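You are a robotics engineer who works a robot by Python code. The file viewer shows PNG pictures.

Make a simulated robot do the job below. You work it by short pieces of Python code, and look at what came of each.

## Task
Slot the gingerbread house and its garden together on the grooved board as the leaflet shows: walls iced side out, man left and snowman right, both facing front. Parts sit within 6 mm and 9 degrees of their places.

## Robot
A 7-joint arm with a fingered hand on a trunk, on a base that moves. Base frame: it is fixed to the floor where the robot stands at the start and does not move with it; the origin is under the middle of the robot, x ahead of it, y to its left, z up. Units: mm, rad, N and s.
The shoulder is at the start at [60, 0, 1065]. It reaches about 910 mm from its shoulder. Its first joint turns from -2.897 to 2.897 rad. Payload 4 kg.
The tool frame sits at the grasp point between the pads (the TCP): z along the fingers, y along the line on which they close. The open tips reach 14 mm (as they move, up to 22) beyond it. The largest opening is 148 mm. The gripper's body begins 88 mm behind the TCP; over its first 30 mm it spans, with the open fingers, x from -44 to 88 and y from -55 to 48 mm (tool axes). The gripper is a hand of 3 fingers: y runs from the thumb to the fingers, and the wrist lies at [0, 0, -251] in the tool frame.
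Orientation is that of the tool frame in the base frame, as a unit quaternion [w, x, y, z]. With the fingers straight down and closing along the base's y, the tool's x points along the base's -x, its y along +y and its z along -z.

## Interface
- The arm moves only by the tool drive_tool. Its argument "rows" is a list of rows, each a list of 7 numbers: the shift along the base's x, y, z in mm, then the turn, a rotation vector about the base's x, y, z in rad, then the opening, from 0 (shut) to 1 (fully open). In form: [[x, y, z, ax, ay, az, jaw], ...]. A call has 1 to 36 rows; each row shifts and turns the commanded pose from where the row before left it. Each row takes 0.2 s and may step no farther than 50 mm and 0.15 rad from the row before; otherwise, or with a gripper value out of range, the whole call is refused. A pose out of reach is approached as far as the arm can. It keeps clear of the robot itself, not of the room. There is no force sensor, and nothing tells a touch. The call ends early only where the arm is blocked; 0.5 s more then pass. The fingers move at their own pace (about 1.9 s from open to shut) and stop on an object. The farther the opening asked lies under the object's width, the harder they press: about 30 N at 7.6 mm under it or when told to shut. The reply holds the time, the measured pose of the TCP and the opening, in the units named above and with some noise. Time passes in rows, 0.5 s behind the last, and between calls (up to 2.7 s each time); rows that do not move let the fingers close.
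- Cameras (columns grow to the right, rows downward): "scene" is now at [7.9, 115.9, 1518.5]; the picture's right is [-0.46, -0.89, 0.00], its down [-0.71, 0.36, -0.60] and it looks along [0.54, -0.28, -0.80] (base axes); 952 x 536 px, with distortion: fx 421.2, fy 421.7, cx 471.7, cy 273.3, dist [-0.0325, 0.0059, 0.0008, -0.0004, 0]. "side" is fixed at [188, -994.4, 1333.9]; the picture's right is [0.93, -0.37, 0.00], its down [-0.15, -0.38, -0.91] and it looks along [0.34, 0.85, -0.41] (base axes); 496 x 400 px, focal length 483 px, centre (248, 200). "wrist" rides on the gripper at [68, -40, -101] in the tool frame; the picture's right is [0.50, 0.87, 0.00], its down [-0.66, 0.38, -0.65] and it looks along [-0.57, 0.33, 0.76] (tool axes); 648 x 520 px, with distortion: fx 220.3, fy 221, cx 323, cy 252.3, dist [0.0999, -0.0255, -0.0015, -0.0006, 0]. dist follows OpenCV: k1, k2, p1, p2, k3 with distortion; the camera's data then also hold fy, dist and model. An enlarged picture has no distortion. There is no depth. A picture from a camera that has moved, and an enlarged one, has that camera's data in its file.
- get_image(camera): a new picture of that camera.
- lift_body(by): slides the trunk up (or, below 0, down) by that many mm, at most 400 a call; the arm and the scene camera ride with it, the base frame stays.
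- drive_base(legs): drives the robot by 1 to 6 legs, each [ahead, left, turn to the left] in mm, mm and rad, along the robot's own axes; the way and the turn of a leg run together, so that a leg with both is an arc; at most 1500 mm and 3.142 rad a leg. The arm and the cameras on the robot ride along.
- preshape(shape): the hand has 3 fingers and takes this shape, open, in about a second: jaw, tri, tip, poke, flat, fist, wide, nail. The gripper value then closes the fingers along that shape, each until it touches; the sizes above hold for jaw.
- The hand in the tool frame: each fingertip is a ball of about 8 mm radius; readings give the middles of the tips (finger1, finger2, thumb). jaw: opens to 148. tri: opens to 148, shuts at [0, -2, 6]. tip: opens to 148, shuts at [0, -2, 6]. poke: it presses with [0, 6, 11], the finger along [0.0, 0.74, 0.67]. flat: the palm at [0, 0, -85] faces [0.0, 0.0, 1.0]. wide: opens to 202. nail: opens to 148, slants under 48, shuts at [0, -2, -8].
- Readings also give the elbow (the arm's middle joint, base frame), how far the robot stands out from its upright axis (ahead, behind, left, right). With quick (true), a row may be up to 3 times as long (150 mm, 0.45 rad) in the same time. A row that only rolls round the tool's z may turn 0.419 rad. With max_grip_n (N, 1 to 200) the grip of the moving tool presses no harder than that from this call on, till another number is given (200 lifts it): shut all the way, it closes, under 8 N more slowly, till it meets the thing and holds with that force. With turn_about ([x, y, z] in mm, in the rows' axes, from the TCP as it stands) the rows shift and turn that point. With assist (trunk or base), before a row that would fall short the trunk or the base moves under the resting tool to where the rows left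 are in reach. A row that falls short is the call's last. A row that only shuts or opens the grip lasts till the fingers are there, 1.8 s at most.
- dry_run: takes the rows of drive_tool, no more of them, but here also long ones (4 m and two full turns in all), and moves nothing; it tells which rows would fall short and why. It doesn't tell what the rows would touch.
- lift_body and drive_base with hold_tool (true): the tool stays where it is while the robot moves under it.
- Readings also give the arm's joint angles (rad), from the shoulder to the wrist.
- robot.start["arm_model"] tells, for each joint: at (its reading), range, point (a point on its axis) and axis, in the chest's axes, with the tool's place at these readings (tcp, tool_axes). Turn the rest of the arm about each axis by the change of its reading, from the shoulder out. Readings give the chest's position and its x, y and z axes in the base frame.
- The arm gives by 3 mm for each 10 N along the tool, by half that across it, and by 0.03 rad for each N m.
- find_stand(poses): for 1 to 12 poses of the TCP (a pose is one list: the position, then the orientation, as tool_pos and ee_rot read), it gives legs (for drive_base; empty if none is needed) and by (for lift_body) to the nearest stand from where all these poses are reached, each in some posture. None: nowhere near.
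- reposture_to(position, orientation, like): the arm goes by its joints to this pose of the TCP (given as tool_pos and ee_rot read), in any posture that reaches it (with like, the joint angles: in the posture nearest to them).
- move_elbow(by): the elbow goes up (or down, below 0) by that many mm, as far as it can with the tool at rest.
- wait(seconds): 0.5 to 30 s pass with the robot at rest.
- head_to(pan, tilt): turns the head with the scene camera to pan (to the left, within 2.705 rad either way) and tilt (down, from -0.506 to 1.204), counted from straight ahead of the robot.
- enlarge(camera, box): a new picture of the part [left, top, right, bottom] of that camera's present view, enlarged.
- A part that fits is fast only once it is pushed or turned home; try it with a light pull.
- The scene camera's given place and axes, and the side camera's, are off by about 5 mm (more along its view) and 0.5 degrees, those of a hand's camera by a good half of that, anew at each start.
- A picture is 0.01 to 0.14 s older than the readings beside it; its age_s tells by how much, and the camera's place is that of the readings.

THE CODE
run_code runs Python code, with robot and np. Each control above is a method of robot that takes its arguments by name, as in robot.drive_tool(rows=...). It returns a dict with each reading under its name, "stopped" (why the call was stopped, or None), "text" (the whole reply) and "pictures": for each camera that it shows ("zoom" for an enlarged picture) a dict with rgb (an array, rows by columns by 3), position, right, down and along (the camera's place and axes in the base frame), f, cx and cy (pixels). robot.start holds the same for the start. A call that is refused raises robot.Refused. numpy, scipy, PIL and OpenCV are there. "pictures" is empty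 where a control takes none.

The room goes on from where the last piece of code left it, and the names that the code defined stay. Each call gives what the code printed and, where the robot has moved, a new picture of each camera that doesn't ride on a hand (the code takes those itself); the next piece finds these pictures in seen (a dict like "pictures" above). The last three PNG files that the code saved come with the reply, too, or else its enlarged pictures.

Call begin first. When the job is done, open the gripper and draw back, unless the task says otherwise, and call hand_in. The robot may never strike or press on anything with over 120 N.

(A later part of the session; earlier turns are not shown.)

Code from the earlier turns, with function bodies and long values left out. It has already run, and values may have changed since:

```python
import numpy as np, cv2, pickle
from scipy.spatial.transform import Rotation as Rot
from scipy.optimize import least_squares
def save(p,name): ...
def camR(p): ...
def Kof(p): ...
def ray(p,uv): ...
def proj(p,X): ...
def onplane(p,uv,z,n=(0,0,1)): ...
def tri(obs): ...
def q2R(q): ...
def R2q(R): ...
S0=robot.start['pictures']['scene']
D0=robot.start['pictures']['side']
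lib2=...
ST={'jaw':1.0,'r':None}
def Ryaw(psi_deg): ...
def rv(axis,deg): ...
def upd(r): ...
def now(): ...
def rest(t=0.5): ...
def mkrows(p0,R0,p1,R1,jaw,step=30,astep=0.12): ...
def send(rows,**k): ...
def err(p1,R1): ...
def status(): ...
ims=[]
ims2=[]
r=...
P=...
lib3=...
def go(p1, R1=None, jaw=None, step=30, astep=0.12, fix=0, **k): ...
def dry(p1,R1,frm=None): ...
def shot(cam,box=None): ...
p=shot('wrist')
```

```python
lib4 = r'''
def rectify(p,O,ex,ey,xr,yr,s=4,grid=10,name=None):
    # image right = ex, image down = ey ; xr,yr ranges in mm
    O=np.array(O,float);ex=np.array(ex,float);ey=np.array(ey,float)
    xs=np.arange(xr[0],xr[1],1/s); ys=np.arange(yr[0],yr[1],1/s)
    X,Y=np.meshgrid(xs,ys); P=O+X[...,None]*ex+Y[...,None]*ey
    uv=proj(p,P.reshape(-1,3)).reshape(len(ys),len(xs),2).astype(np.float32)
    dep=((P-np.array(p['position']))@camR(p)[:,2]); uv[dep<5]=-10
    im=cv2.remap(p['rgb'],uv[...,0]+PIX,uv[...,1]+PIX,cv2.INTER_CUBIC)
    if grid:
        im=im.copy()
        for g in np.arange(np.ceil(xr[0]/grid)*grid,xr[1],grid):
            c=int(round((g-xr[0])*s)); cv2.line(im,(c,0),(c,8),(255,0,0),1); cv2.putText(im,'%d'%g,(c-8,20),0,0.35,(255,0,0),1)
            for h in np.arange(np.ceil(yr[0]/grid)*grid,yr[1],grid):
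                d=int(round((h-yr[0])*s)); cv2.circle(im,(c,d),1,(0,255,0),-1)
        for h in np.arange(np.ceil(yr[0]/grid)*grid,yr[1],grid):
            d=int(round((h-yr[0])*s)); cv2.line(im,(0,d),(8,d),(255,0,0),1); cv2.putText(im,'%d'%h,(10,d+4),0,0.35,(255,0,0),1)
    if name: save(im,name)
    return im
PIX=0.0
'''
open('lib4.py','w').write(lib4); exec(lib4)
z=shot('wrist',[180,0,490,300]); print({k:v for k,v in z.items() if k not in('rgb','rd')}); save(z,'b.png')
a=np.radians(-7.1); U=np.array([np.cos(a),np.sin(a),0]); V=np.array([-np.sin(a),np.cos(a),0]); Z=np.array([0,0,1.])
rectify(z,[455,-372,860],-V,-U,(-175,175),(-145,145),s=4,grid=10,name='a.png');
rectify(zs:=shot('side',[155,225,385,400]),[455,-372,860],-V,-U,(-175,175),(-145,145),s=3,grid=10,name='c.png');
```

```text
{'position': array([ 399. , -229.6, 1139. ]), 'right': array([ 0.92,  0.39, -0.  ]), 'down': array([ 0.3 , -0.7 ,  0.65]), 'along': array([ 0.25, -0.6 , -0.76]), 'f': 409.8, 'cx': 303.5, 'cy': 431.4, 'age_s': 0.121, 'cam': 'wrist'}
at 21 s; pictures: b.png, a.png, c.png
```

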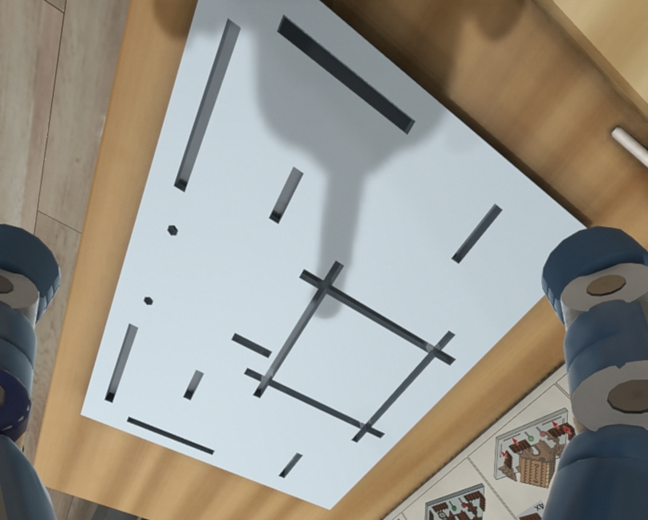

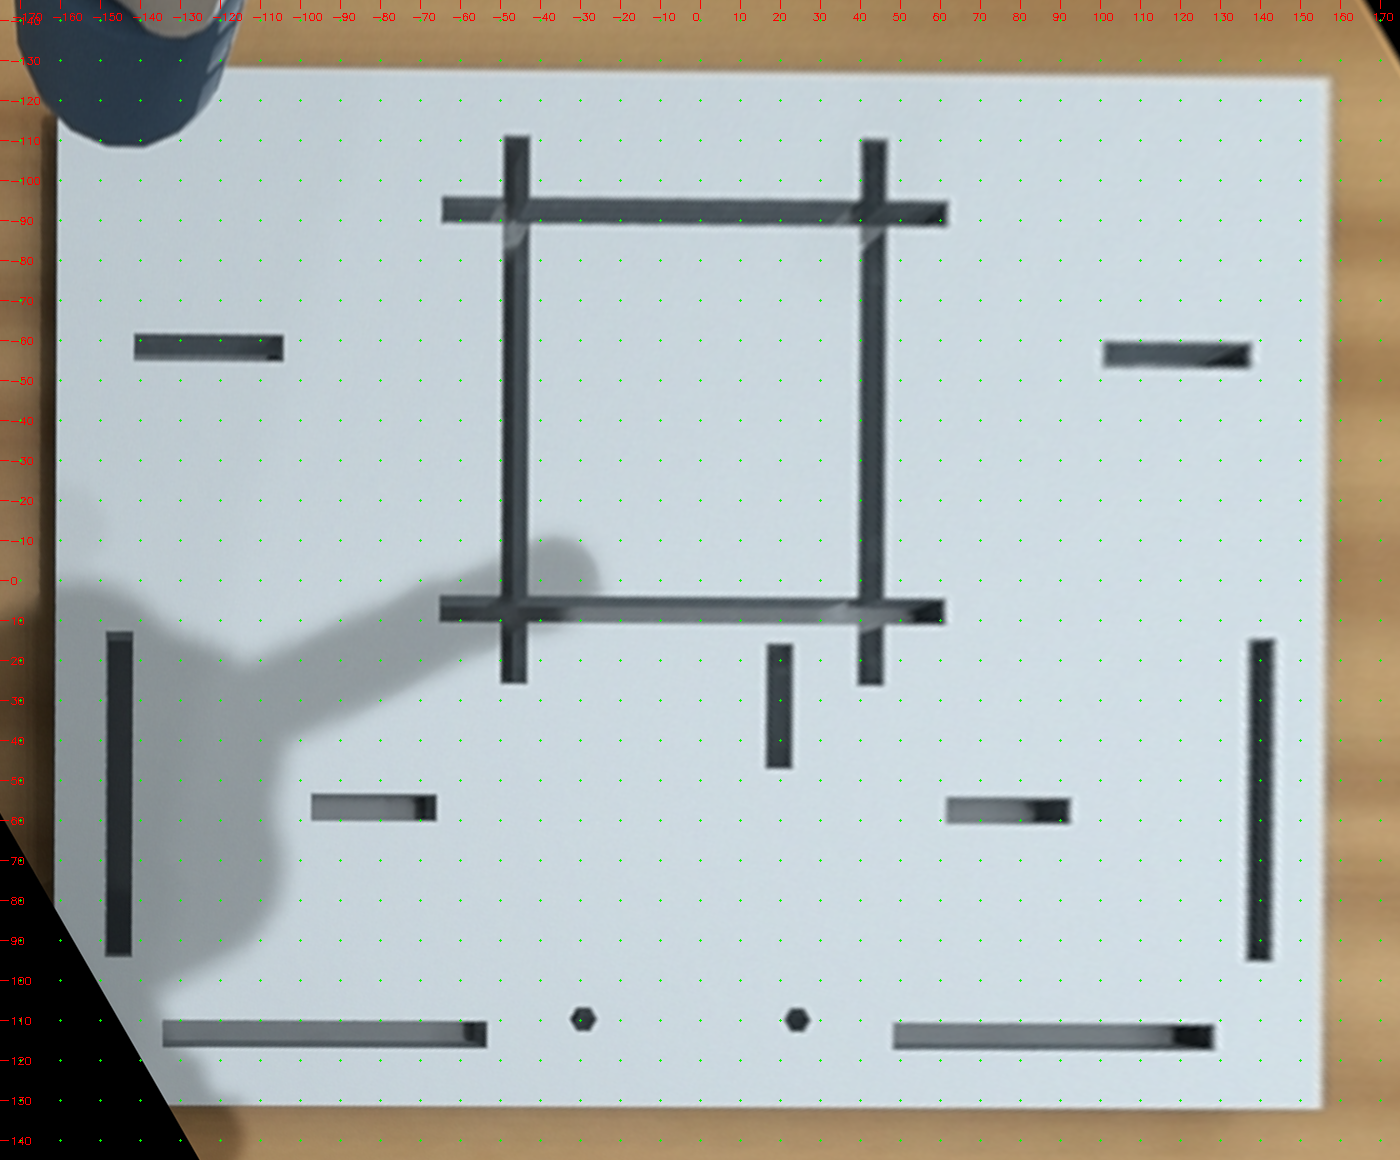

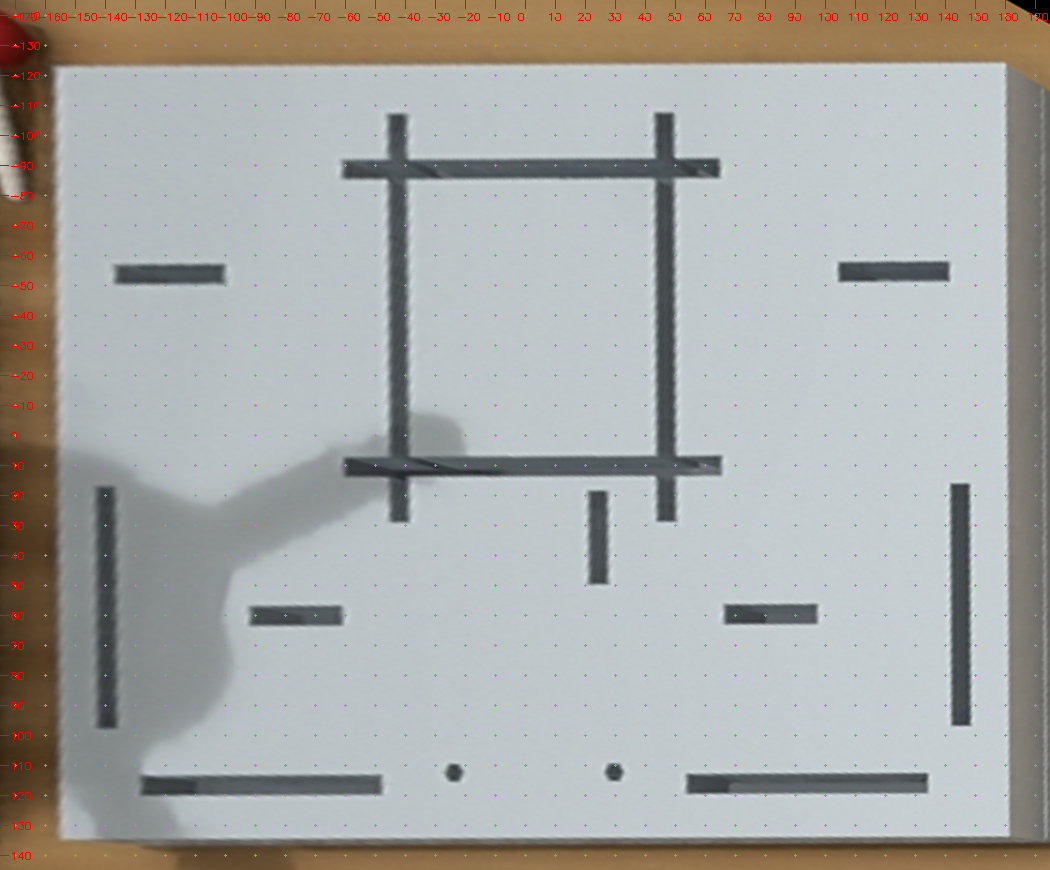

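```python
lib5 = r'''
from scipy.ndimage import map_coordinates, gaussian_filter1d
PIX=-0.5
def T(R=None,t=None):
    M=np.eye(4)
    if R is not None: M[:3,:3]=R
    if t is not None: M[:3,3]=t
    return M
def T6(x): return T(Rot.from_rotvec(np.radians(x[3:6])).as_matrix(),x[:3])
def x6(M): return np.r_[M[:3,3],np.degrees(Rot.from_matrix(M[:3,:3]).as_rotvec())]
inv=np.linalg.inv
def ap(M,X): return np.array(X,float)@M[:3,:3].T+M[:3,3]
def camT(p): return T(camR(p),p['position'])
def withT(p,M):
    q=dict(p); q['position']=M[:3,3].copy(); q['right'],q['down'],q['along']=M[:3,0].copy(),M[:3,1].copy(),M[:3,2].copy(); return q
def toolT(rd): return T(q2R(rd['ee_rot']),rd['tool_pos'])
BM=dict(W=160,H=130,g=3.25,wx=45,wy=45,wl=68.5,gy=50,gl=63.5,dx=22.5,dy=-29.5,dl=15.5,tx=122,ty=60,tl=18.5,mx=80,my=-55,ml=15.5,sx=144,sy=-52,fl=40.5,fx=92,fy=-112)
def board_rects(m=None):
    m=m or BM; g=m['g']; R={}
    for s,n in((-1,'L'),(1,'R')):
        R['wall'+n]=(s*m['wx'],m['wy'],g,m['wl']); R['tree'+n]=(s*m['tx'],m['ty'],m['tl'],g); R['fig'+n]=(s*m['mx'],m['my'],m['ml'],g)
        R['sf'+n]=(s*m['sx'],m['sy'],g,m['fl']); R['ff'+n]=(s*m['fx'],m['fy'],m['fl'],g)
    R['gF']=(0,m['wy']-m['gy'],m['gl'],g); R['gB']=(0,m['wy']+m['gy'],m['gl'],g); R['door']=(m['dx'],m['dy'],g,m['dl'])
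    return R
def board_segs(m=None,skip=()):
    # segments with the bright side on the LEFT of a->b seen from above
    m=m or BM; S=[]
    for n,(x,y,a,b) in board_rects(m).items():
        if n in skip: continue
        c=[(x-a,y-b),(x-a,y+b),(x+a,y+b),(x+a,y-b)]
        S+=[(c[i]+(0,),c[(i+1)%4]+(0,)) for i in range(4)]
    W,H=m['W'],m['H']; c=[(-W,-H),(W,-H),(W,H),(-W,H)]
    S+=[(c[i]+(0,),c[(i+1)%4]+(0,)) for i in range(4)]
    return np.array(S,float)
def sample_segs(S,ds=3.,trim=1.):
    I=[];t=[]
    for i,(a,b) in enumerate(S):
        L=np.linalg.norm(b-a); n=max(1,int((L-2*trim)/ds)+1)
        tt=(trim+(np.arange(n)+.5)/n*(L-2*trim))/L; I+=[i]*n; t+=list(tt)
    return np.array(I),np.array(t)
def seg_pts(S,I,t):
    d=S[I,1]-S[I,0]; return S[I,0]+d*t[:,None], d/np.linalg.norm(d,axis=1)[:,None]
def pn(p,P,D):
    a=proj(p,P); b=proj(p,P+D*0.2); tg=b-a; tg/=np.linalg.norm(tg,axis=1)[:,None]+1e-12
    return a,np.c_[tg[:,1],-tg[:,0]],tg    # normal points to the left of the direction as seen in the picture
def profiles(ch,a,n,tg,rng,w=1):
    s=np.arange(-rng,rng+.01,0.25); pr=0
    for k in np.arange(-w,w+.1):
        Q=a[:,None]+s[None,:,None]*n[:,None]+k*tg[:,None]+PIX
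        pr=pr+map_coordinates(ch,[Q[...,1],Q[...,0]],order=1,mode='nearest')
    return s,pr/(2*w+1)
def peak(s,g):
    k=np.clip(np.argmax(g,1),1,len(s)-2); i=np.arange(len(g)); a,b,c=g[i,k-1],g[i,k],g[i,k+1]
    off=np.clip(0.5*(a-c)/np.minimum(a-2*b+c,-1e-9),-1,1)
    return s[k]+off*0.25,b,(k>1)&(k<len(s)-2)
def board_meas(p,rng,skip=(),m=None):
    # p has its pose in the board frame
    S=board_segs(m,skip); I,t=sample_segs(S); P,D=seg_pts(S,I,t)
    H,W=p['rgb'].shape[:2]; dep=(P-p['position'])@camR(p)[:,2]
    a,n,tg=pn(p,P,D); ok=(dep>20)&(a[:,0]>rng+3)&(a[:,0]<W-rng-3)&(a[:,1]>rng+3)&(a[:,1]<H-rng-3)
    ok&=(dep/np.linalg.norm(P-p['position'],axis=1))>0.45
    I,t,a,n,tg=I[ok],t[ok],a[ok],n[ok],tg[ok]
    if len(I)==0: return I,t,a
    im=p['rgb'].astype(np.float32); s,pr=profiles(im[...,2],a,n,tg,rng+2)
    g=gaussian_filter1d(pr,3,axis=1,order=1)*4; o,st,good=peak(s[8:-8],g[:,8:-8])
    M=a+n*o[:,None]
    q=M+n*2.5+PIX; col=np.stack([map_coordinates(im[...,c],[q[:,1],q[:,0]],order=1,mode='nearest') for c in range(3)],1)
    good&=(st>7)&(col[:,2]>110)&(col[:,2]>col[:,0]*0.93)&(col[:,2]<col[:,0]*1.25)
    return I[good],t[good],M[good]
def eres(p,S,I,t,M):
    P,D=seg_pts(S,I,t); a,n,_=pn(p,P,D); return ((M-a)*n).sum(1)
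def board_pnp(ps,M0,rngs=(10,5,2.5,2),skip=(),verbose=True):
    # ps: pictures from one camera pose; M0: camera in board frame
    if isinstance(ps,dict): ps=[ps]
    S=board_segs(None,skip); M=M0
    for rng in rngs:
        ms=[board_meas(withT(p,M),rng,skip) for p in ps]
        f=lambda x: np.concatenate([eres(withT(p,M@T6(x)),S,*m) for p,m in zip(ps,ms) if len(m[0])])
        r=least_squares(f,np.zeros(6),loss='cauchy',f_scale=max(0.3,rng/6)); M=M@T6(r.x)
    if verbose: print('pnp n',len(r.fun),'med px %.2f'%np.median(abs(r.fun)),'corr',x6(inv(M0)@M))
    return M,ms
def overlay(p,S,col=(255,0,0),k=2,im=None):
    if im is None: im=cv2.resize(p['rgb'],None,fx=k,fy=k,interpolation=cv2.INTER_CUBIC)
    for a,b in S:
        P=np.linspace(a,b,8)
        if ((P-p['position'])@camR(p)[:,2]).min()<10: continue
        uv=proj(p,P)*k-0.5
        if abs(uv).max()>2e4: continue
        cv2.polylines(im,[np.round(uv*16).astype(np.int32)],False,col,1,cv2.LINE_AA,4)
    return im
'''
open('lib5.py','w').write(lib5); exec(lib5)
a=np.radians(-7.5); U=np.array([np.cos(a),np.sin(a),0]); V=np.array([-np.sin(a),np.cos(a),0])
TB=T(np.c_[-V,U,Z],np.array([455,-372,859.])+2.5*V-2*U)
M,ms=board_pnp(z,inv(TB)@camT(z))
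save(overlay(withT(z,M),board_segs()),'a.png')
print(x6(camT(z)@inv(M)))
print(x6(inv(toolT(z['rd']))@camT(z)))
Md,ms=board_pnp(zs,inv(TB)@camT(zs),rngs=(14,8,4,2,2))
save(overlay(withT(zs,Md),board_segs()),'b.png'); print(x6(camT(zs)@inv(Md)))
```

```text
pnp n 1045 med px 0.09 corr [ 2.83 -1.76 -1.14 -0.15 -0.42 -0.12]
[ 453.49 -370.66  858.85    0.48    0.02  -97.32]
[ 66.43 -40.77 -99.89 -36.86 -21.34  57.47]
pnp n 1087 med px 0.06 corr [-4.07 -2.08 -1.73  0.08  0.46  0.32]
[ 452.03 -368.49  855.48   -0.02   -0.15  -96.95]
at 21 s; pictures: a.png, b.png
```

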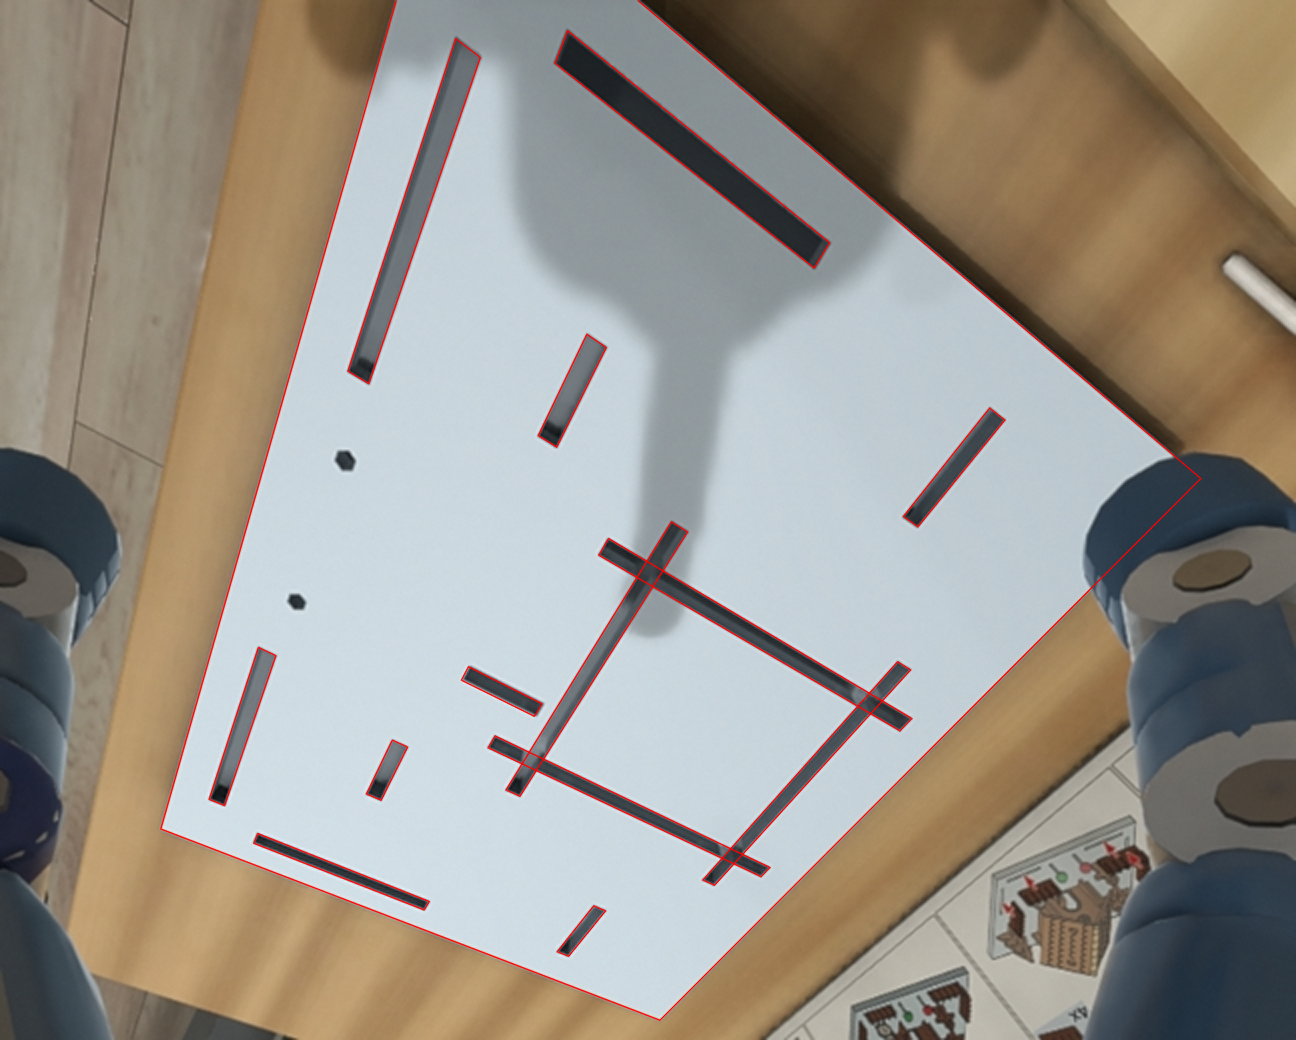

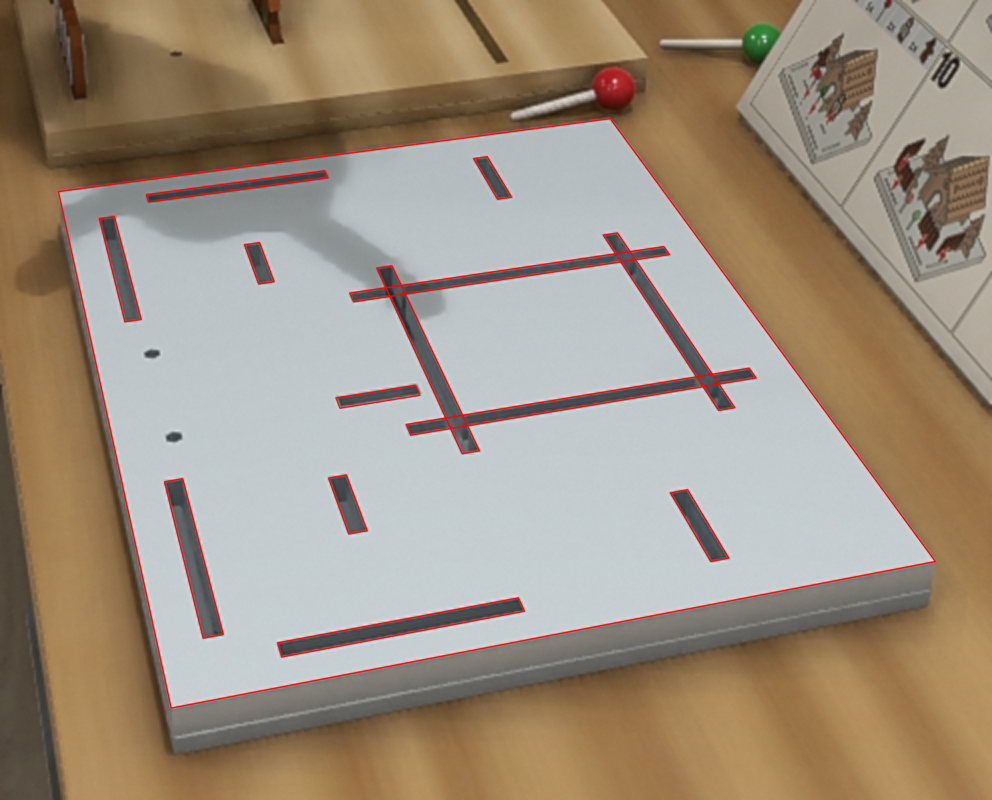

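```python
CAL=[]
def grabcal():
    rest(0.5)
    ps=[shot('wrist',[180,0,490,300]),shot('wrist',[220,20,430,190])]
    M,ms=board_pnp(ps,inv(TB)@camT(ps[0]))
    CAL.append((ps,M,ms)); print('   board',x6(camT(ps[0])@inv(M)),' X',x6(inv(toolT(ps[0]['rd']))@camT(ps[0])),'err',*err(*ST['cmd']))
poses=[([430,-300,1040],Ryaw(-7)),([430,-330,950],Ryaw(-7)),([400,-330,960],Ryaw(-50)),([460,-330,960],Ryaw(-97)),([470,-370,980],Ryaw(-140)),
([440,-330,990],rv([0,1,0],-15)@Ryaw(-97)),([420,-330,990],rv([1,0,0],-20)@Ryaw(-7)),([400,-380,960],Ryaw(40)),([400,-390,960],Ryaw(83)),([430,-390,1000],rv([0,1,0],-20)@Ryaw(83)),([420,-400,1000],Ryaw(130))]
print(dry([p for p,R in poses[:5]],[R for p,R in poses[:5]]))
for p,R in poses[:5]:
    r=go(p,R)
    if r['stopped']: break
    grabcal()
status()
```

```text
every row is in reach
fingertips at the last pose, as now bent (base frame): [[486.0, -452.0, 973.0], [394.0, -343.0, 973.0], [534.0, -319.0, 973.0]]
pnp n 1361 med px 0.12 corr [ 2.87 -1.74 -1.1  -0.15 -0.43 -0.12]
   board [ 453.51 -370.65  858.89    0.49    0.01  -97.31]  X [ 66.42 -40.87 -99.99 -36.87 -21.33  57.45] err [-1.   0.8  0.8] [ 0.15 -0.17  0.06]
pnp n 867 med px 0.16 corr [ 1.35 -2.61 -0.18 -0.19 -0.44  0.03]
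   board [ 454.22 -370.45  860.19    0.4     0.09  -97.19]  X [  66.72  -39.17 -101.24  -36.84  -21.22   57.25] err [-3.1  1.   0. ] [0.25 0.07 0.13]
pnp n 798 med px 0.18 corr [ 1.69 -1.04 -0.94 -0.11 -0.51 -0.12]
   board [ 453.41 -370.1   859.28    0.36   -0.4   -97.25]  X [ 67.16 -39.47 -99.8  -37.07 -21.37  57.28] err [-2.3  0.2  1. ] [0.   0.   0.01]
pnp n 945 med px 0.17 corr [-0.1  -1.15  1.43 -0.29 -0.51  0.02]
   board [ 455.29 -370.6   860.53    0.18   -0.5   -97.15]  X [  69.28  -37.49 -101.45  -36.82  -21.21   57.24] err [-1.  -0.7  1.5] [ 0.1  -0.24  0.11]
pnp n 1119 med px 0.22 corr [ 0.71  0.53  1.32 -0.21 -0.34 -0.03]
   board [ 455.07 -370.63  859.31   -0.16   -0.36  -97.3 ]  X [ 69.55 -40.65 -99.66 -37.14 -21.31  57.4 ] err [-1.9  0.8 -0.4] [-0.05 -0.1   0.05]
pos [471.9, -370.8, 980.4] q [0.0, 0.906, -0.423, -0.001] w 147.5 tips [[70.8, 41.0, 5.0], [-70.8, 40.6, 5.4], [-0.1, -82.3, 5.6]] 
  J [0.126, 1.018, -1.265, 1.241, 0.946, 1.501, 1.189] elbow [344.8, -69.7, 1234.0] chest [0.2, 0.1, 1064.7] base [1.0, 2.4, 0.002] t 30.5
at 30 s; pictures: scene, side, 076_zoom.png, 079_zoom.png, 080_zoom.png
```

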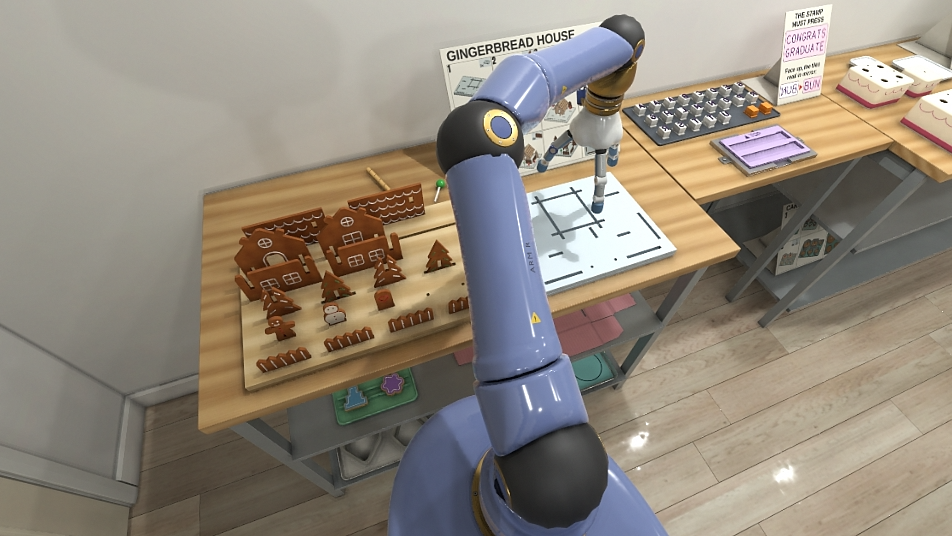

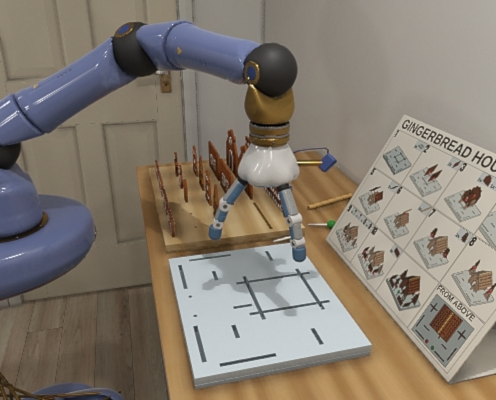

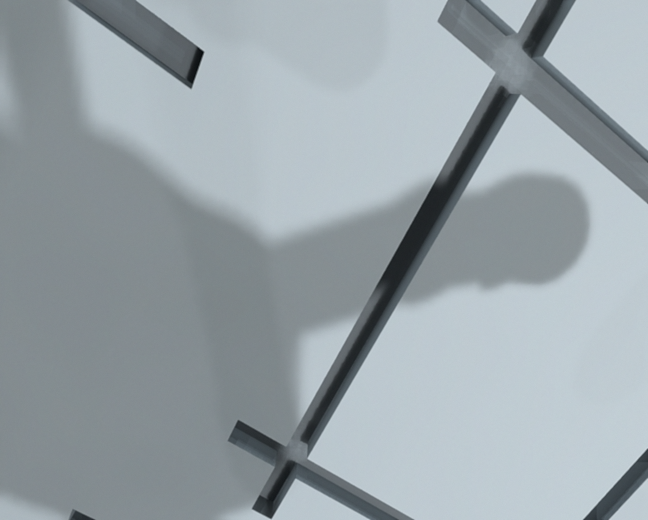

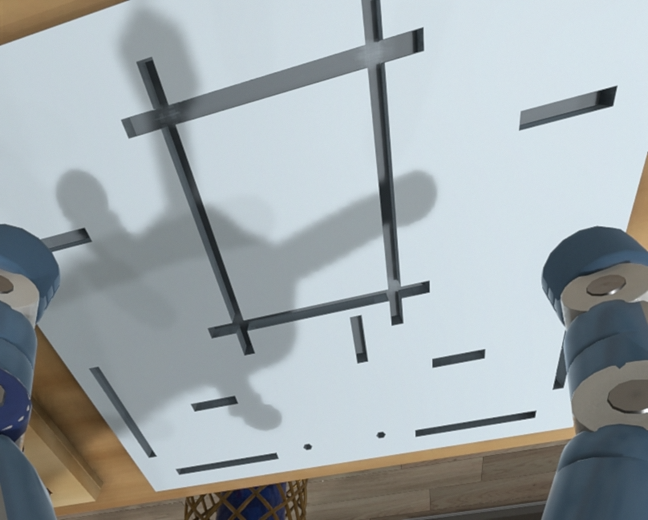

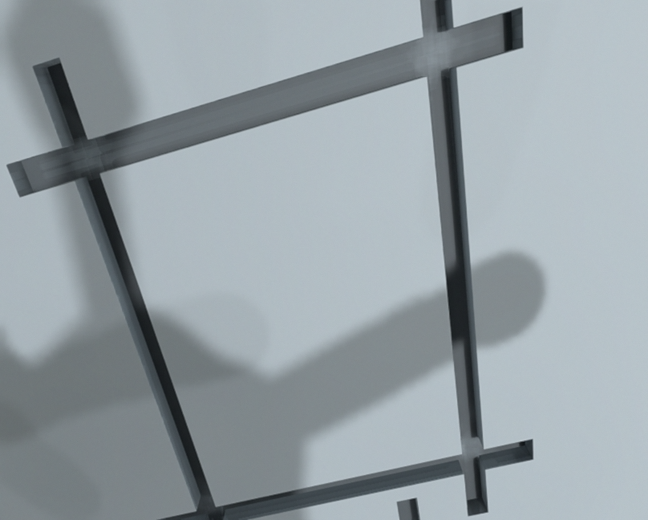

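```python
print(dry([p for p,R in poses[5:]],[R for p,R in poses[5:]]))
for p,R in poses[5:]:
    r=go(p,R)
    if r['stopped']: break
    grabcal()
status()
def handeye(src):
    def f(x):
        X=T6(x[:6]); B=TB@T6(x[6:12]); out=[]
        for ps,M,ms in CAL:
            M2=M.copy(); M2[:3,3]*=1+x[12]/1000
            e=x6(inv(B@M2)@src(ps[0])@X); out.append(np.r_[e[:3],e[3:]*4])
        return np.concatenate(out)
    r=least_squares(f,np.zeros(13)); print(r.x); print(r.fun.reshape(-1,6)); return r.x
X0=inv(toolT(CAL[0][0][0]['rd']))@camT(CAL[0][0][0])
x1=handeye(camT); x2=handeye(lambda p:toolT(p['rd'])@X0)
save(np.zeros((8,8,3),np.uint8),'a.png')
```

```text
every row is in reach
fingertips at the last pose, as now bent (base frame): [[341.0, -416.0, 994.0], [449.0, -324.0, 994.0], [474.0, -464.0, 994.0]]
pnp n 1138 med px 0.18 corr [ 0.4  -1.61  0.49 -0.3  -0.32 -0.01]
   board [ 453.84 -370.01  860.1     0.2    -0.42  -97.33]  X [  68.    -39.43 -100.75  -36.87  -21.4    57.33] err [-0.6  2.   0.7] [ 0.   -0.04 -0.06]
pnp n 1048 med px 0.14 corr [ 1.23 -1.16 -1.1  -0.14 -0.38 -0.07]
   board [ 454.1  -369.92  859.13    0.34    0.09  -97.23]  X [ 66.82 -38.46 -99.35 -36.86 -21.39  57.27] err [-0.8 -0.2  0.6] [-0.18 -0.02 -0.17]
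pnp n 893 med px 0.11 corr [ 1.38 -2.   -0.82 -0.18 -0.4  -0.04]
   board [ 454.67 -369.48  859.46    0.23    0.35  -97.27]  X [  67.34  -38.74 -101.05  -36.9   -21.39   57.22] err [-0.7  0.5  2.3] [-0.05 -0.1   0.16]
pnp n 879 med px 0.12 corr [ 1.96 -0.64  0.73 -0.34 -0.36 -0.08]
   board [ 452.43 -370.09  859.16   -0.25    0.47  -97.33]  X [  69.    -39.92 -100.84  -36.97  -21.31   57.52] err [-1.1  0.9  2.4] [ 0.1  -0.24  0.11]
pnp n 937 med px 0.13 corr [ 1.83 -0.88  0.48 -0.12 -0.39 -0.11]
   board [ 452.85 -369.47  859.87   -0.06    0.37  -97.24]  X [  69.1   -38.99 -101.04  -37.06  -21.29   57.4 ] err [-2.1  0.3  2.2] [ 0.25 -0.17  0.26]
pnp n 1099 med px 0.11 corr [ 2.69 -0.34  0.96 -0.16 -0.29 -0.07]
   board [ 454.22 -370.63  859.52   -0.3     0.18  -97.36]  X [  68.82  -39.55 -100.52  -36.93  -21.56   57.31] err [-2.3 -0.4  2.2] [-0.07 -0.15  0.12]
pos [422.3, -399.6, 997.8] q [-0.001, -0.341, 0.94, 0.001] w 147.5 tips [[70.8, 41.0, 5.0], [-70.8, 40.6, 5.4], [-0.1, -82.3, 5.6]] 
  J [0.974, 0.616, 0.223, 1.295, -0.134, 1.246, -3.014] elbow [191.5, -180.4, 1318.2] chest [0.4, -0.4, 1064.0] base [1.0, 2.4, 0.002] t 45.2
[ 1.2  -1.4   2.   -0.21 -0.27 -0.18  0.93  0.69 -0.04  0.05 -0.01  0.18 -6.59]
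[[-1.1   0.13  0.32 -0.13  0.07  0.21]
 [ 0.21  0.69 -0.07  0.05  0.09 -0.38]
 [-1.27 -0.65  0.84 -0.41  0.35  0.17]
 [ 0.37  0.02 -0.93  0.17  0.37 -0.33]
 [ 0.01 -0.99 -0.37 -0.2  -0.19 -0.05]
 [-0.2   0.51 -0.3   0.15 -0.24 -0.1 ]
 [ 0.21 -0.04  0.56 -0.06 -0.22 -0.2 ]
 [ 0.79  0.33  0.65  0.07  0.04 -0.01]
 [ 0.71 -0.5  -0.41  0.67  0.    0.25]
 [ 0.61  0.46 -0.12 -0.1  -0.06  0.2 ]
 [-0.32  0.04 -0.16 -0.2  -0.22  0.24]]
[ 3.14 -1.87 -0.61 -0.29 -0.16 -0.32  0.29  0.91 -1.42  0.06 -0.03  0.25  4.82]
[[ 0.44  0.24  0.53 -0.35  0.32 -0.13]
 [ 0.21 -0.08 -0.3  -0.45 -0.23 -0.06]
 [-0.14 -0.24 -0.15  0.1   0.12  0.22]
 [-1.04 -0.14 -0.17 -0.46 -0.04 -0.04]
 [ 1.12  0.83  0.1   0.32 -0.56 -0.58]
 [ 0.75  0.34 -0.08 -0.01  0.04  0.03]
 [-0.28 -0.3  -0.69 -0.12 -0.09  0.09]
 [ 0.18 -0.56  0.22  0.1   0.14  0.55]
 [ 0.19  0.02  0.14  0.61  0.18 -0.42]
 [-0.64 -0.01  0.38  0.16 -0.34 -0.21]
 [-0.77 -0.11  0.01  0.1   0.46  0.56]]
at 45 s; pictures: scene, side, a.png
```

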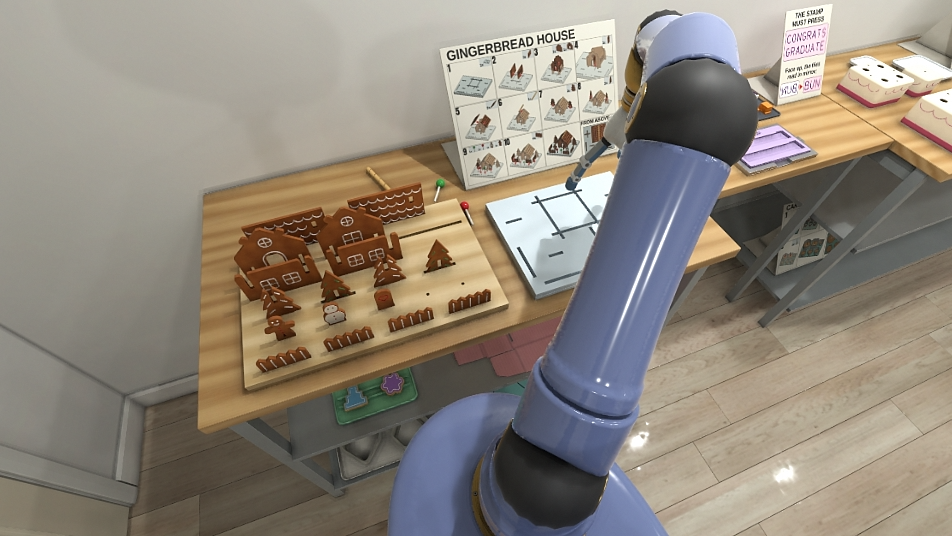

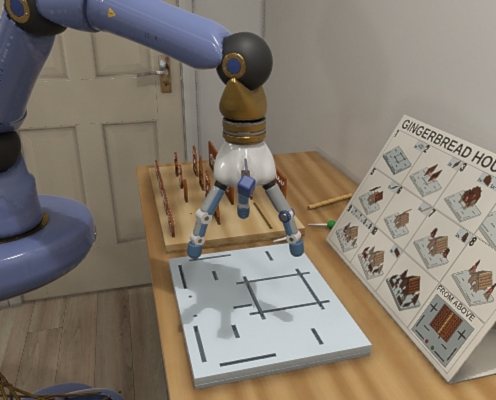

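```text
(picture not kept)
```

```python
keys=[k for k in BM if k!='W']
Ms=[c[1] for c in CAL]
def f(x):
    m=dict(BM); m.update(zip(keys,x[:len(keys)])); S=board_segs(m); out=[]
    for i,(ps,M,ms) in enumerate(CAL):
        Mi=M@T6(x[len(keys)+6*i:len(keys)+6*i+6])
        out+=[eres(withT(p,Mi),S,*mm) for p,mm in zip(ps,ms)]
    return np.concatenate(out)
r=least_squares(f,np.r_[[BM[k] for k in keys],np.zeros(6*len(CAL))],loss='cauchy',f_scale=0.3,max_nfev=15)
print(np.median(abs(r.fun)),{k:round(v,2) for k,v in zip(keys,r.x)})
BM.update({k:float(round(v,2)) for k,v in zip(keys,r.x)})
for i in range(len(CAL)):
    ps,M,ms=CAL[i]; CAL[i]=(ps,M@T6(r.x[len(keys)+6*i:len(keys)+6*i+6]),ms)
def f(x):
    X=X0@T6(x[:6]); Xc=T6(x[6:12]); B=TB@T6(x[12:18]); out=[]
    for ps,M,ms in CAL:
        for A in (toolT(ps[0]['rd'])@X, camT(ps[0])@Xc):
            e=x6(inv(B@M)@A); out.append(np.r_[e[:3],e[3:]*4])
    return np.concatenate(out)
r=least_squares(f,np.zeros(18)); XT=X0@T6(r.x[:6]); XC=T6(r.x[6:12]); TB=TB@T6(r.x[12:18])
print(x6(XT),x6(XC),x6(TB),r.fun.reshape(-1,6).std(0)); print(TB)
for ps,M,ms in CAL[1:3]:
    p=withT(ps[0],M)
print(dry([[400,-150,1080],[450,-40,1060]],[Ryaw(40),Ryaw(-37)]))
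go([400,-150,1080],Ryaw(40)); go([450,-40,1060],Ryaw(-37)); rest(); status()
save(shot('wrist'),'a.png')
```

```text
0.08357554338149376 {'H': np.float64(129.98), 'g': np.float64(3.38), 'wx': np.float64(44.97), 'wy': np.float64(44.97), 'wl': np.float64(68.74), 'gy': np.float64(49.98), 'gl': np.float64(63.75), 'dx': np.float64(22.0), 'dy': np.float64(-29.03), 'dl': np.float64(15.74), 'tx': np.float64(121.99), 'ty': np.float64(59.96), 'tl': np.float64(18.75), 'mx': np.float64(79.96), 'my': np.float64(-54.98), 'ml': np.float64(15.75), 'sx': np.float64(143.93), 'sy': np.float64(-51.96), 'fl': np.float64(40.69), 'fx': np.float64(91.9), 'fy': np.float64(-111.97)}
[ 68.81 -38.71 -99.12 -36.96 -21.69  57.13] [ 0.95 -1.2   0.82 -0.19 -0.2  -0.25] [ 454.13 -370.    858.55    0.02   -0.02  -97.21] [0.6  0.49 0.52 0.28 0.19 0.27]
[[  -0.13    0.99   -0.    454.13]
 [  -0.99   -0.13    0.   -370.  ]
 [   0.      0.      1.    858.55]
 [   0.      0.      0.      1.  ]]
every row is in reach
fingertips at the last pose, as now bent (base frame): [[528.0, -8.0, 1053.0], [442.0, -122.0, 1053.0], [387.0, 9.0, 1053.0]]
pos [452.6, -39.7, 1057.5] q [-0.003, 0.895, 0.445, 0.001] w 147.5 tips [[70.8, 41.0, 5.0], [-70.8, 40.6, 5.4], [-0.1, -82.3, 5.6]] 
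  J [0.288, 0.138, 0.202, 1.812, -0.023, 1.197, 0.569] elbow [141.5, -14.8, 1391.1] chest [0.5, -0.2, 1064.0] base [1.0, 2.4, 0.002] t 51.7
at 52 s; pictures: scene, side, a.png
```

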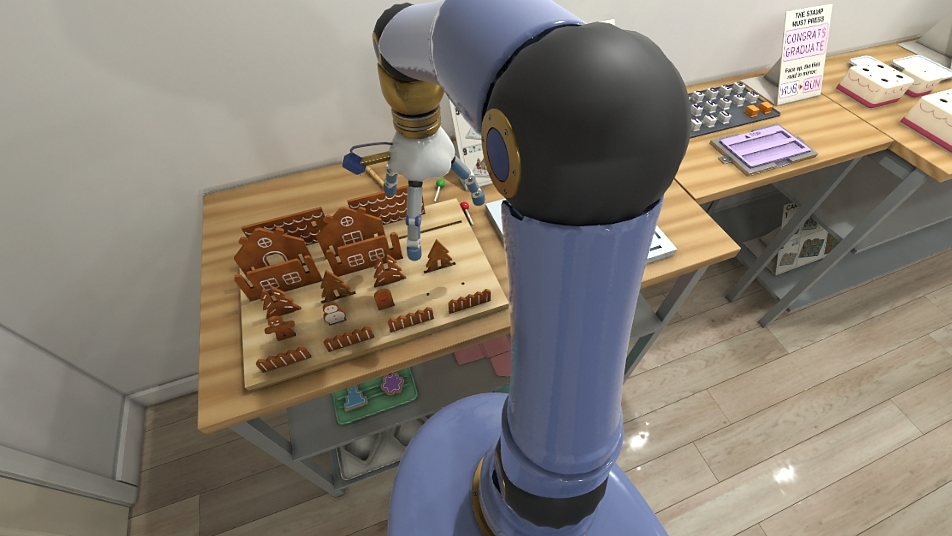

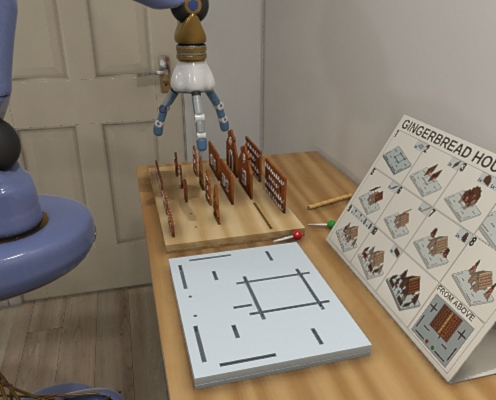

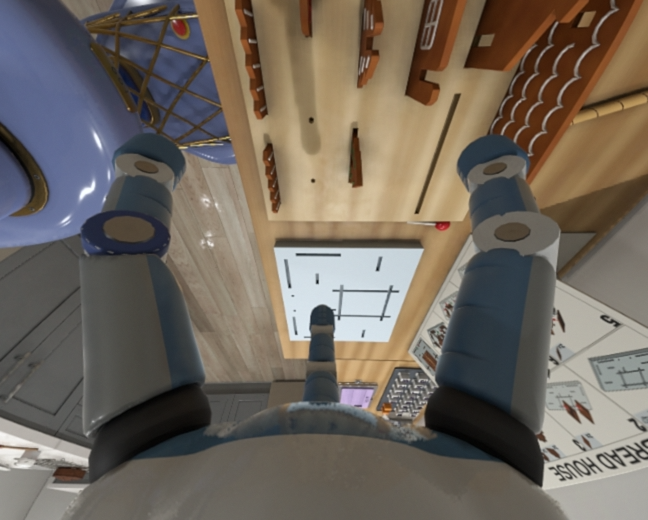

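```python
BM.update(dict(H=130,g=3.39,wx=45,wy=45,wl=68.75,gy=50,gl=63.75,dx=22,dy=-29,dl=15.75,tx=122,ty=60,tl=18.75,mx=80,my=-55,ml=15.75,sx=144,sy=-52,fl=40.75,fx=92,fy=-112))
TB=T(rv([0,0,1],-97.21),[454.13,-370.0,858.55])
lib6=r'''
def avgT(A,B,w=0.5): return A@T6(x6(inv(A)@B)*w)
def wc(p):
    # wrist picture with its pose in the board frame, from the arm's readings
    A=avgT(toolT(p['rd'])@XT,camT(p)@XC); return withT(p,inv(TB)@A)
def b2w(P): return ap(TB,P)
def Rb(psi): return TB[:3,:3]@Ryaw(psi)      # psi: direction of the tool's y in the board frame (90 = fingers to the back)
def gob(P,R=None,**k):
    return go(ap(TB,P),None if R is None else TB[:3,:3]@R,**k)
def dryb(Ps,Rs): return dry([ap(TB,P) for P in Ps],[TB[:3,:3]@R for R in Rs])
def cmdb():
    return inv(TB)@T(ST['cmd'][1],ST['cmd'][0])
def nowb(): return inv(TB)@toolT(ST['r'])
EX,EY,EZ=np.eye(3)
'''
open('lib6.py','w').write(lib6); exec(lib6)
print(ap(inv(TB),[[352.6,-140.55,858],[648.8,-177.3,858],[409.8,325,857],[487,-61.85,941],[640,-94,946],[657,52,945],[626,-187,852],[720,-169,852]]))
Ps=[[-330,-90,150],[-470,-90,150],[-600,-90,150]]
print(dryb(Ps,[Ryaw(150)]*3))
RK=[]
for P in Ps:
    gob(P,Ryaw(150)); rest()
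    RK.append([wc(shot('wrist',b)) for b in ([120,0,530,300],[180,60,470,300],[230,130,420,280],[200,0,450,170])])
status()
save(RK[0][1],'a.png');save(RK[1][1],'b.png');save(RK[2][1],'c.png')
```

```text
[[-214.89 -129.52   -0.55]
 [-215.61  168.95   -0.55]
 [-683.94 -131.21   -1.55]
 [-309.84   -6.06   82.45]
 [-297.15  149.76   87.45]
 [-444.12  148.3    86.45]
 [-203.12  147.54   -6.55]
 [-232.78  238.54   -6.55]]
every row is in reach
fingertips at the last pose, as now bent (base frame): [[411.0, 313.0, 1001.0], [524.0, 227.0, 1001.0], [393.0, 172.0, 1001.0]]
short [-2.74  0.09  3.55] [ 0.    0.   -0.01] clock: 54.8
tool_pos: [409.0, -31.4, 1005.0]
ee_rot: [0.0, 0.319, 0.948, 0.0]
grip_width: 147.5
shape: jaw
fingertips: [[70.8, 41.0, 5.0], [-70.8, 40.6, 5.4], [-0.1, -82.3, 5.6]]
joint angles: [0.354, 0.065, 0.274, 2.072, -0.019, 1.009, -0.993]
elbow: [118.3, -7.7, 1394.8]
joints allow a turn about 
pos [440.8, 235.6, 1005.9] q [-0.001, 0.32, 0.947, 0.0] w 147.5 tips [[70.8, 41.0, 5.0], [-70.8, 40.6, 5.4], [-0.1, -82.3, 5.6]] 
  J [-0.115, 0.375, 0.555, 1.712, -0.215, 1.117, -0.187] elbow [211.7, 37.0, 1366.7] chest [0.3, 1.4, 1064.0] base [1.0, 2.4, 0.002] t 59.3
at 59 s; pictures: scene, side, a.png, b.png, c.png
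```

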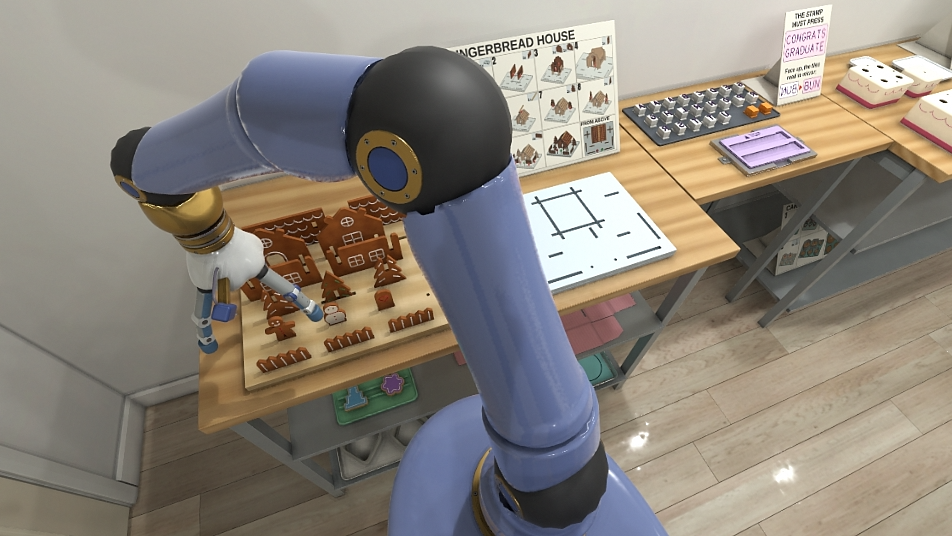

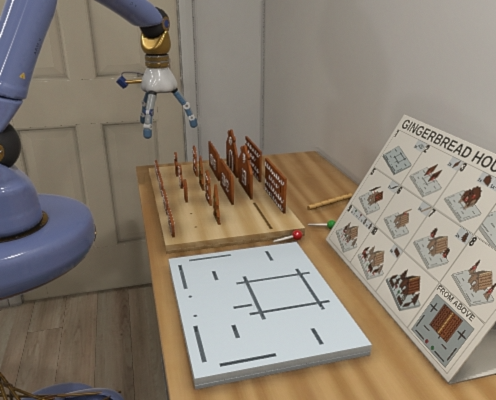

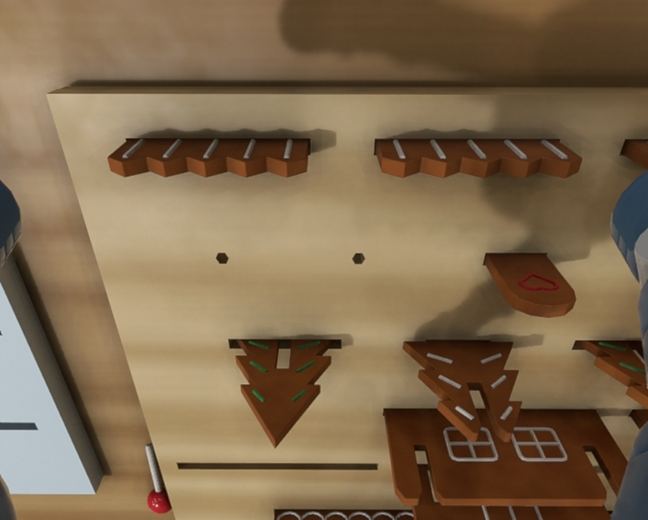

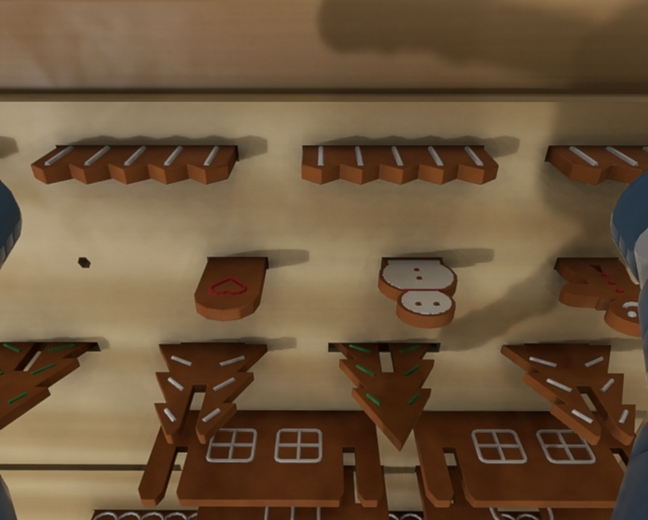

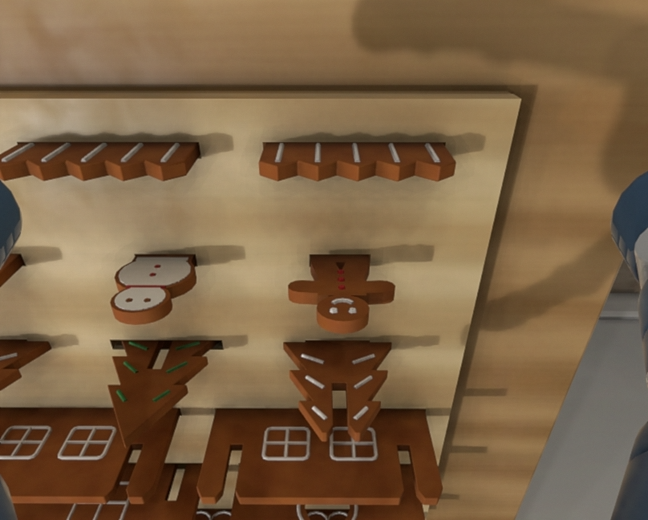

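```python
print(ST['r']['text'])
ims=[rectify(RK[i][1],[0,0,0],EX,-EY,xr,(-110,140),s=4,grid=10) for i,xr in [(2,(-700,-520)),(1,(-540,-380)),(0,(-400,-190))]]
save(np.hstack(ims),'a.png')
```

```text
clock: 59.3
tool_pos: [440.8, 235.6, 1005.9]
ee_rot: [-0.001, 0.32, 0.947, 0.0]
grip_width: 147.5
shape: jaw
fingertips: [[70.8, 41.0, 5.0], [-70.8, 40.6, 5.4], [-0.1, -82.3, 5.6]]
joint angles: [-0.115, 0.375, 0.555, 1.712, -0.215, 1.117, -0.187]
elbow: [211.7, 37.0, 1366.7]
trunk travel left (down, up): [-500.0, 90.0]
robot x, y, heading: [1.0, 2.4, 0.002]
stands out: [532.0, 285.0, 323.0, 261.0]
chest position: [0.3, 1.4, 1064.0]
chest axes: [[1.0, 0.0, -0.0001], [0.0, 1.0, -0.0001], [0.0001, 0.0001, 1.0]]
head pan, tilt: [-0.476, 0.922]
at 59 s; pictures: none, as the robot has not moved
```

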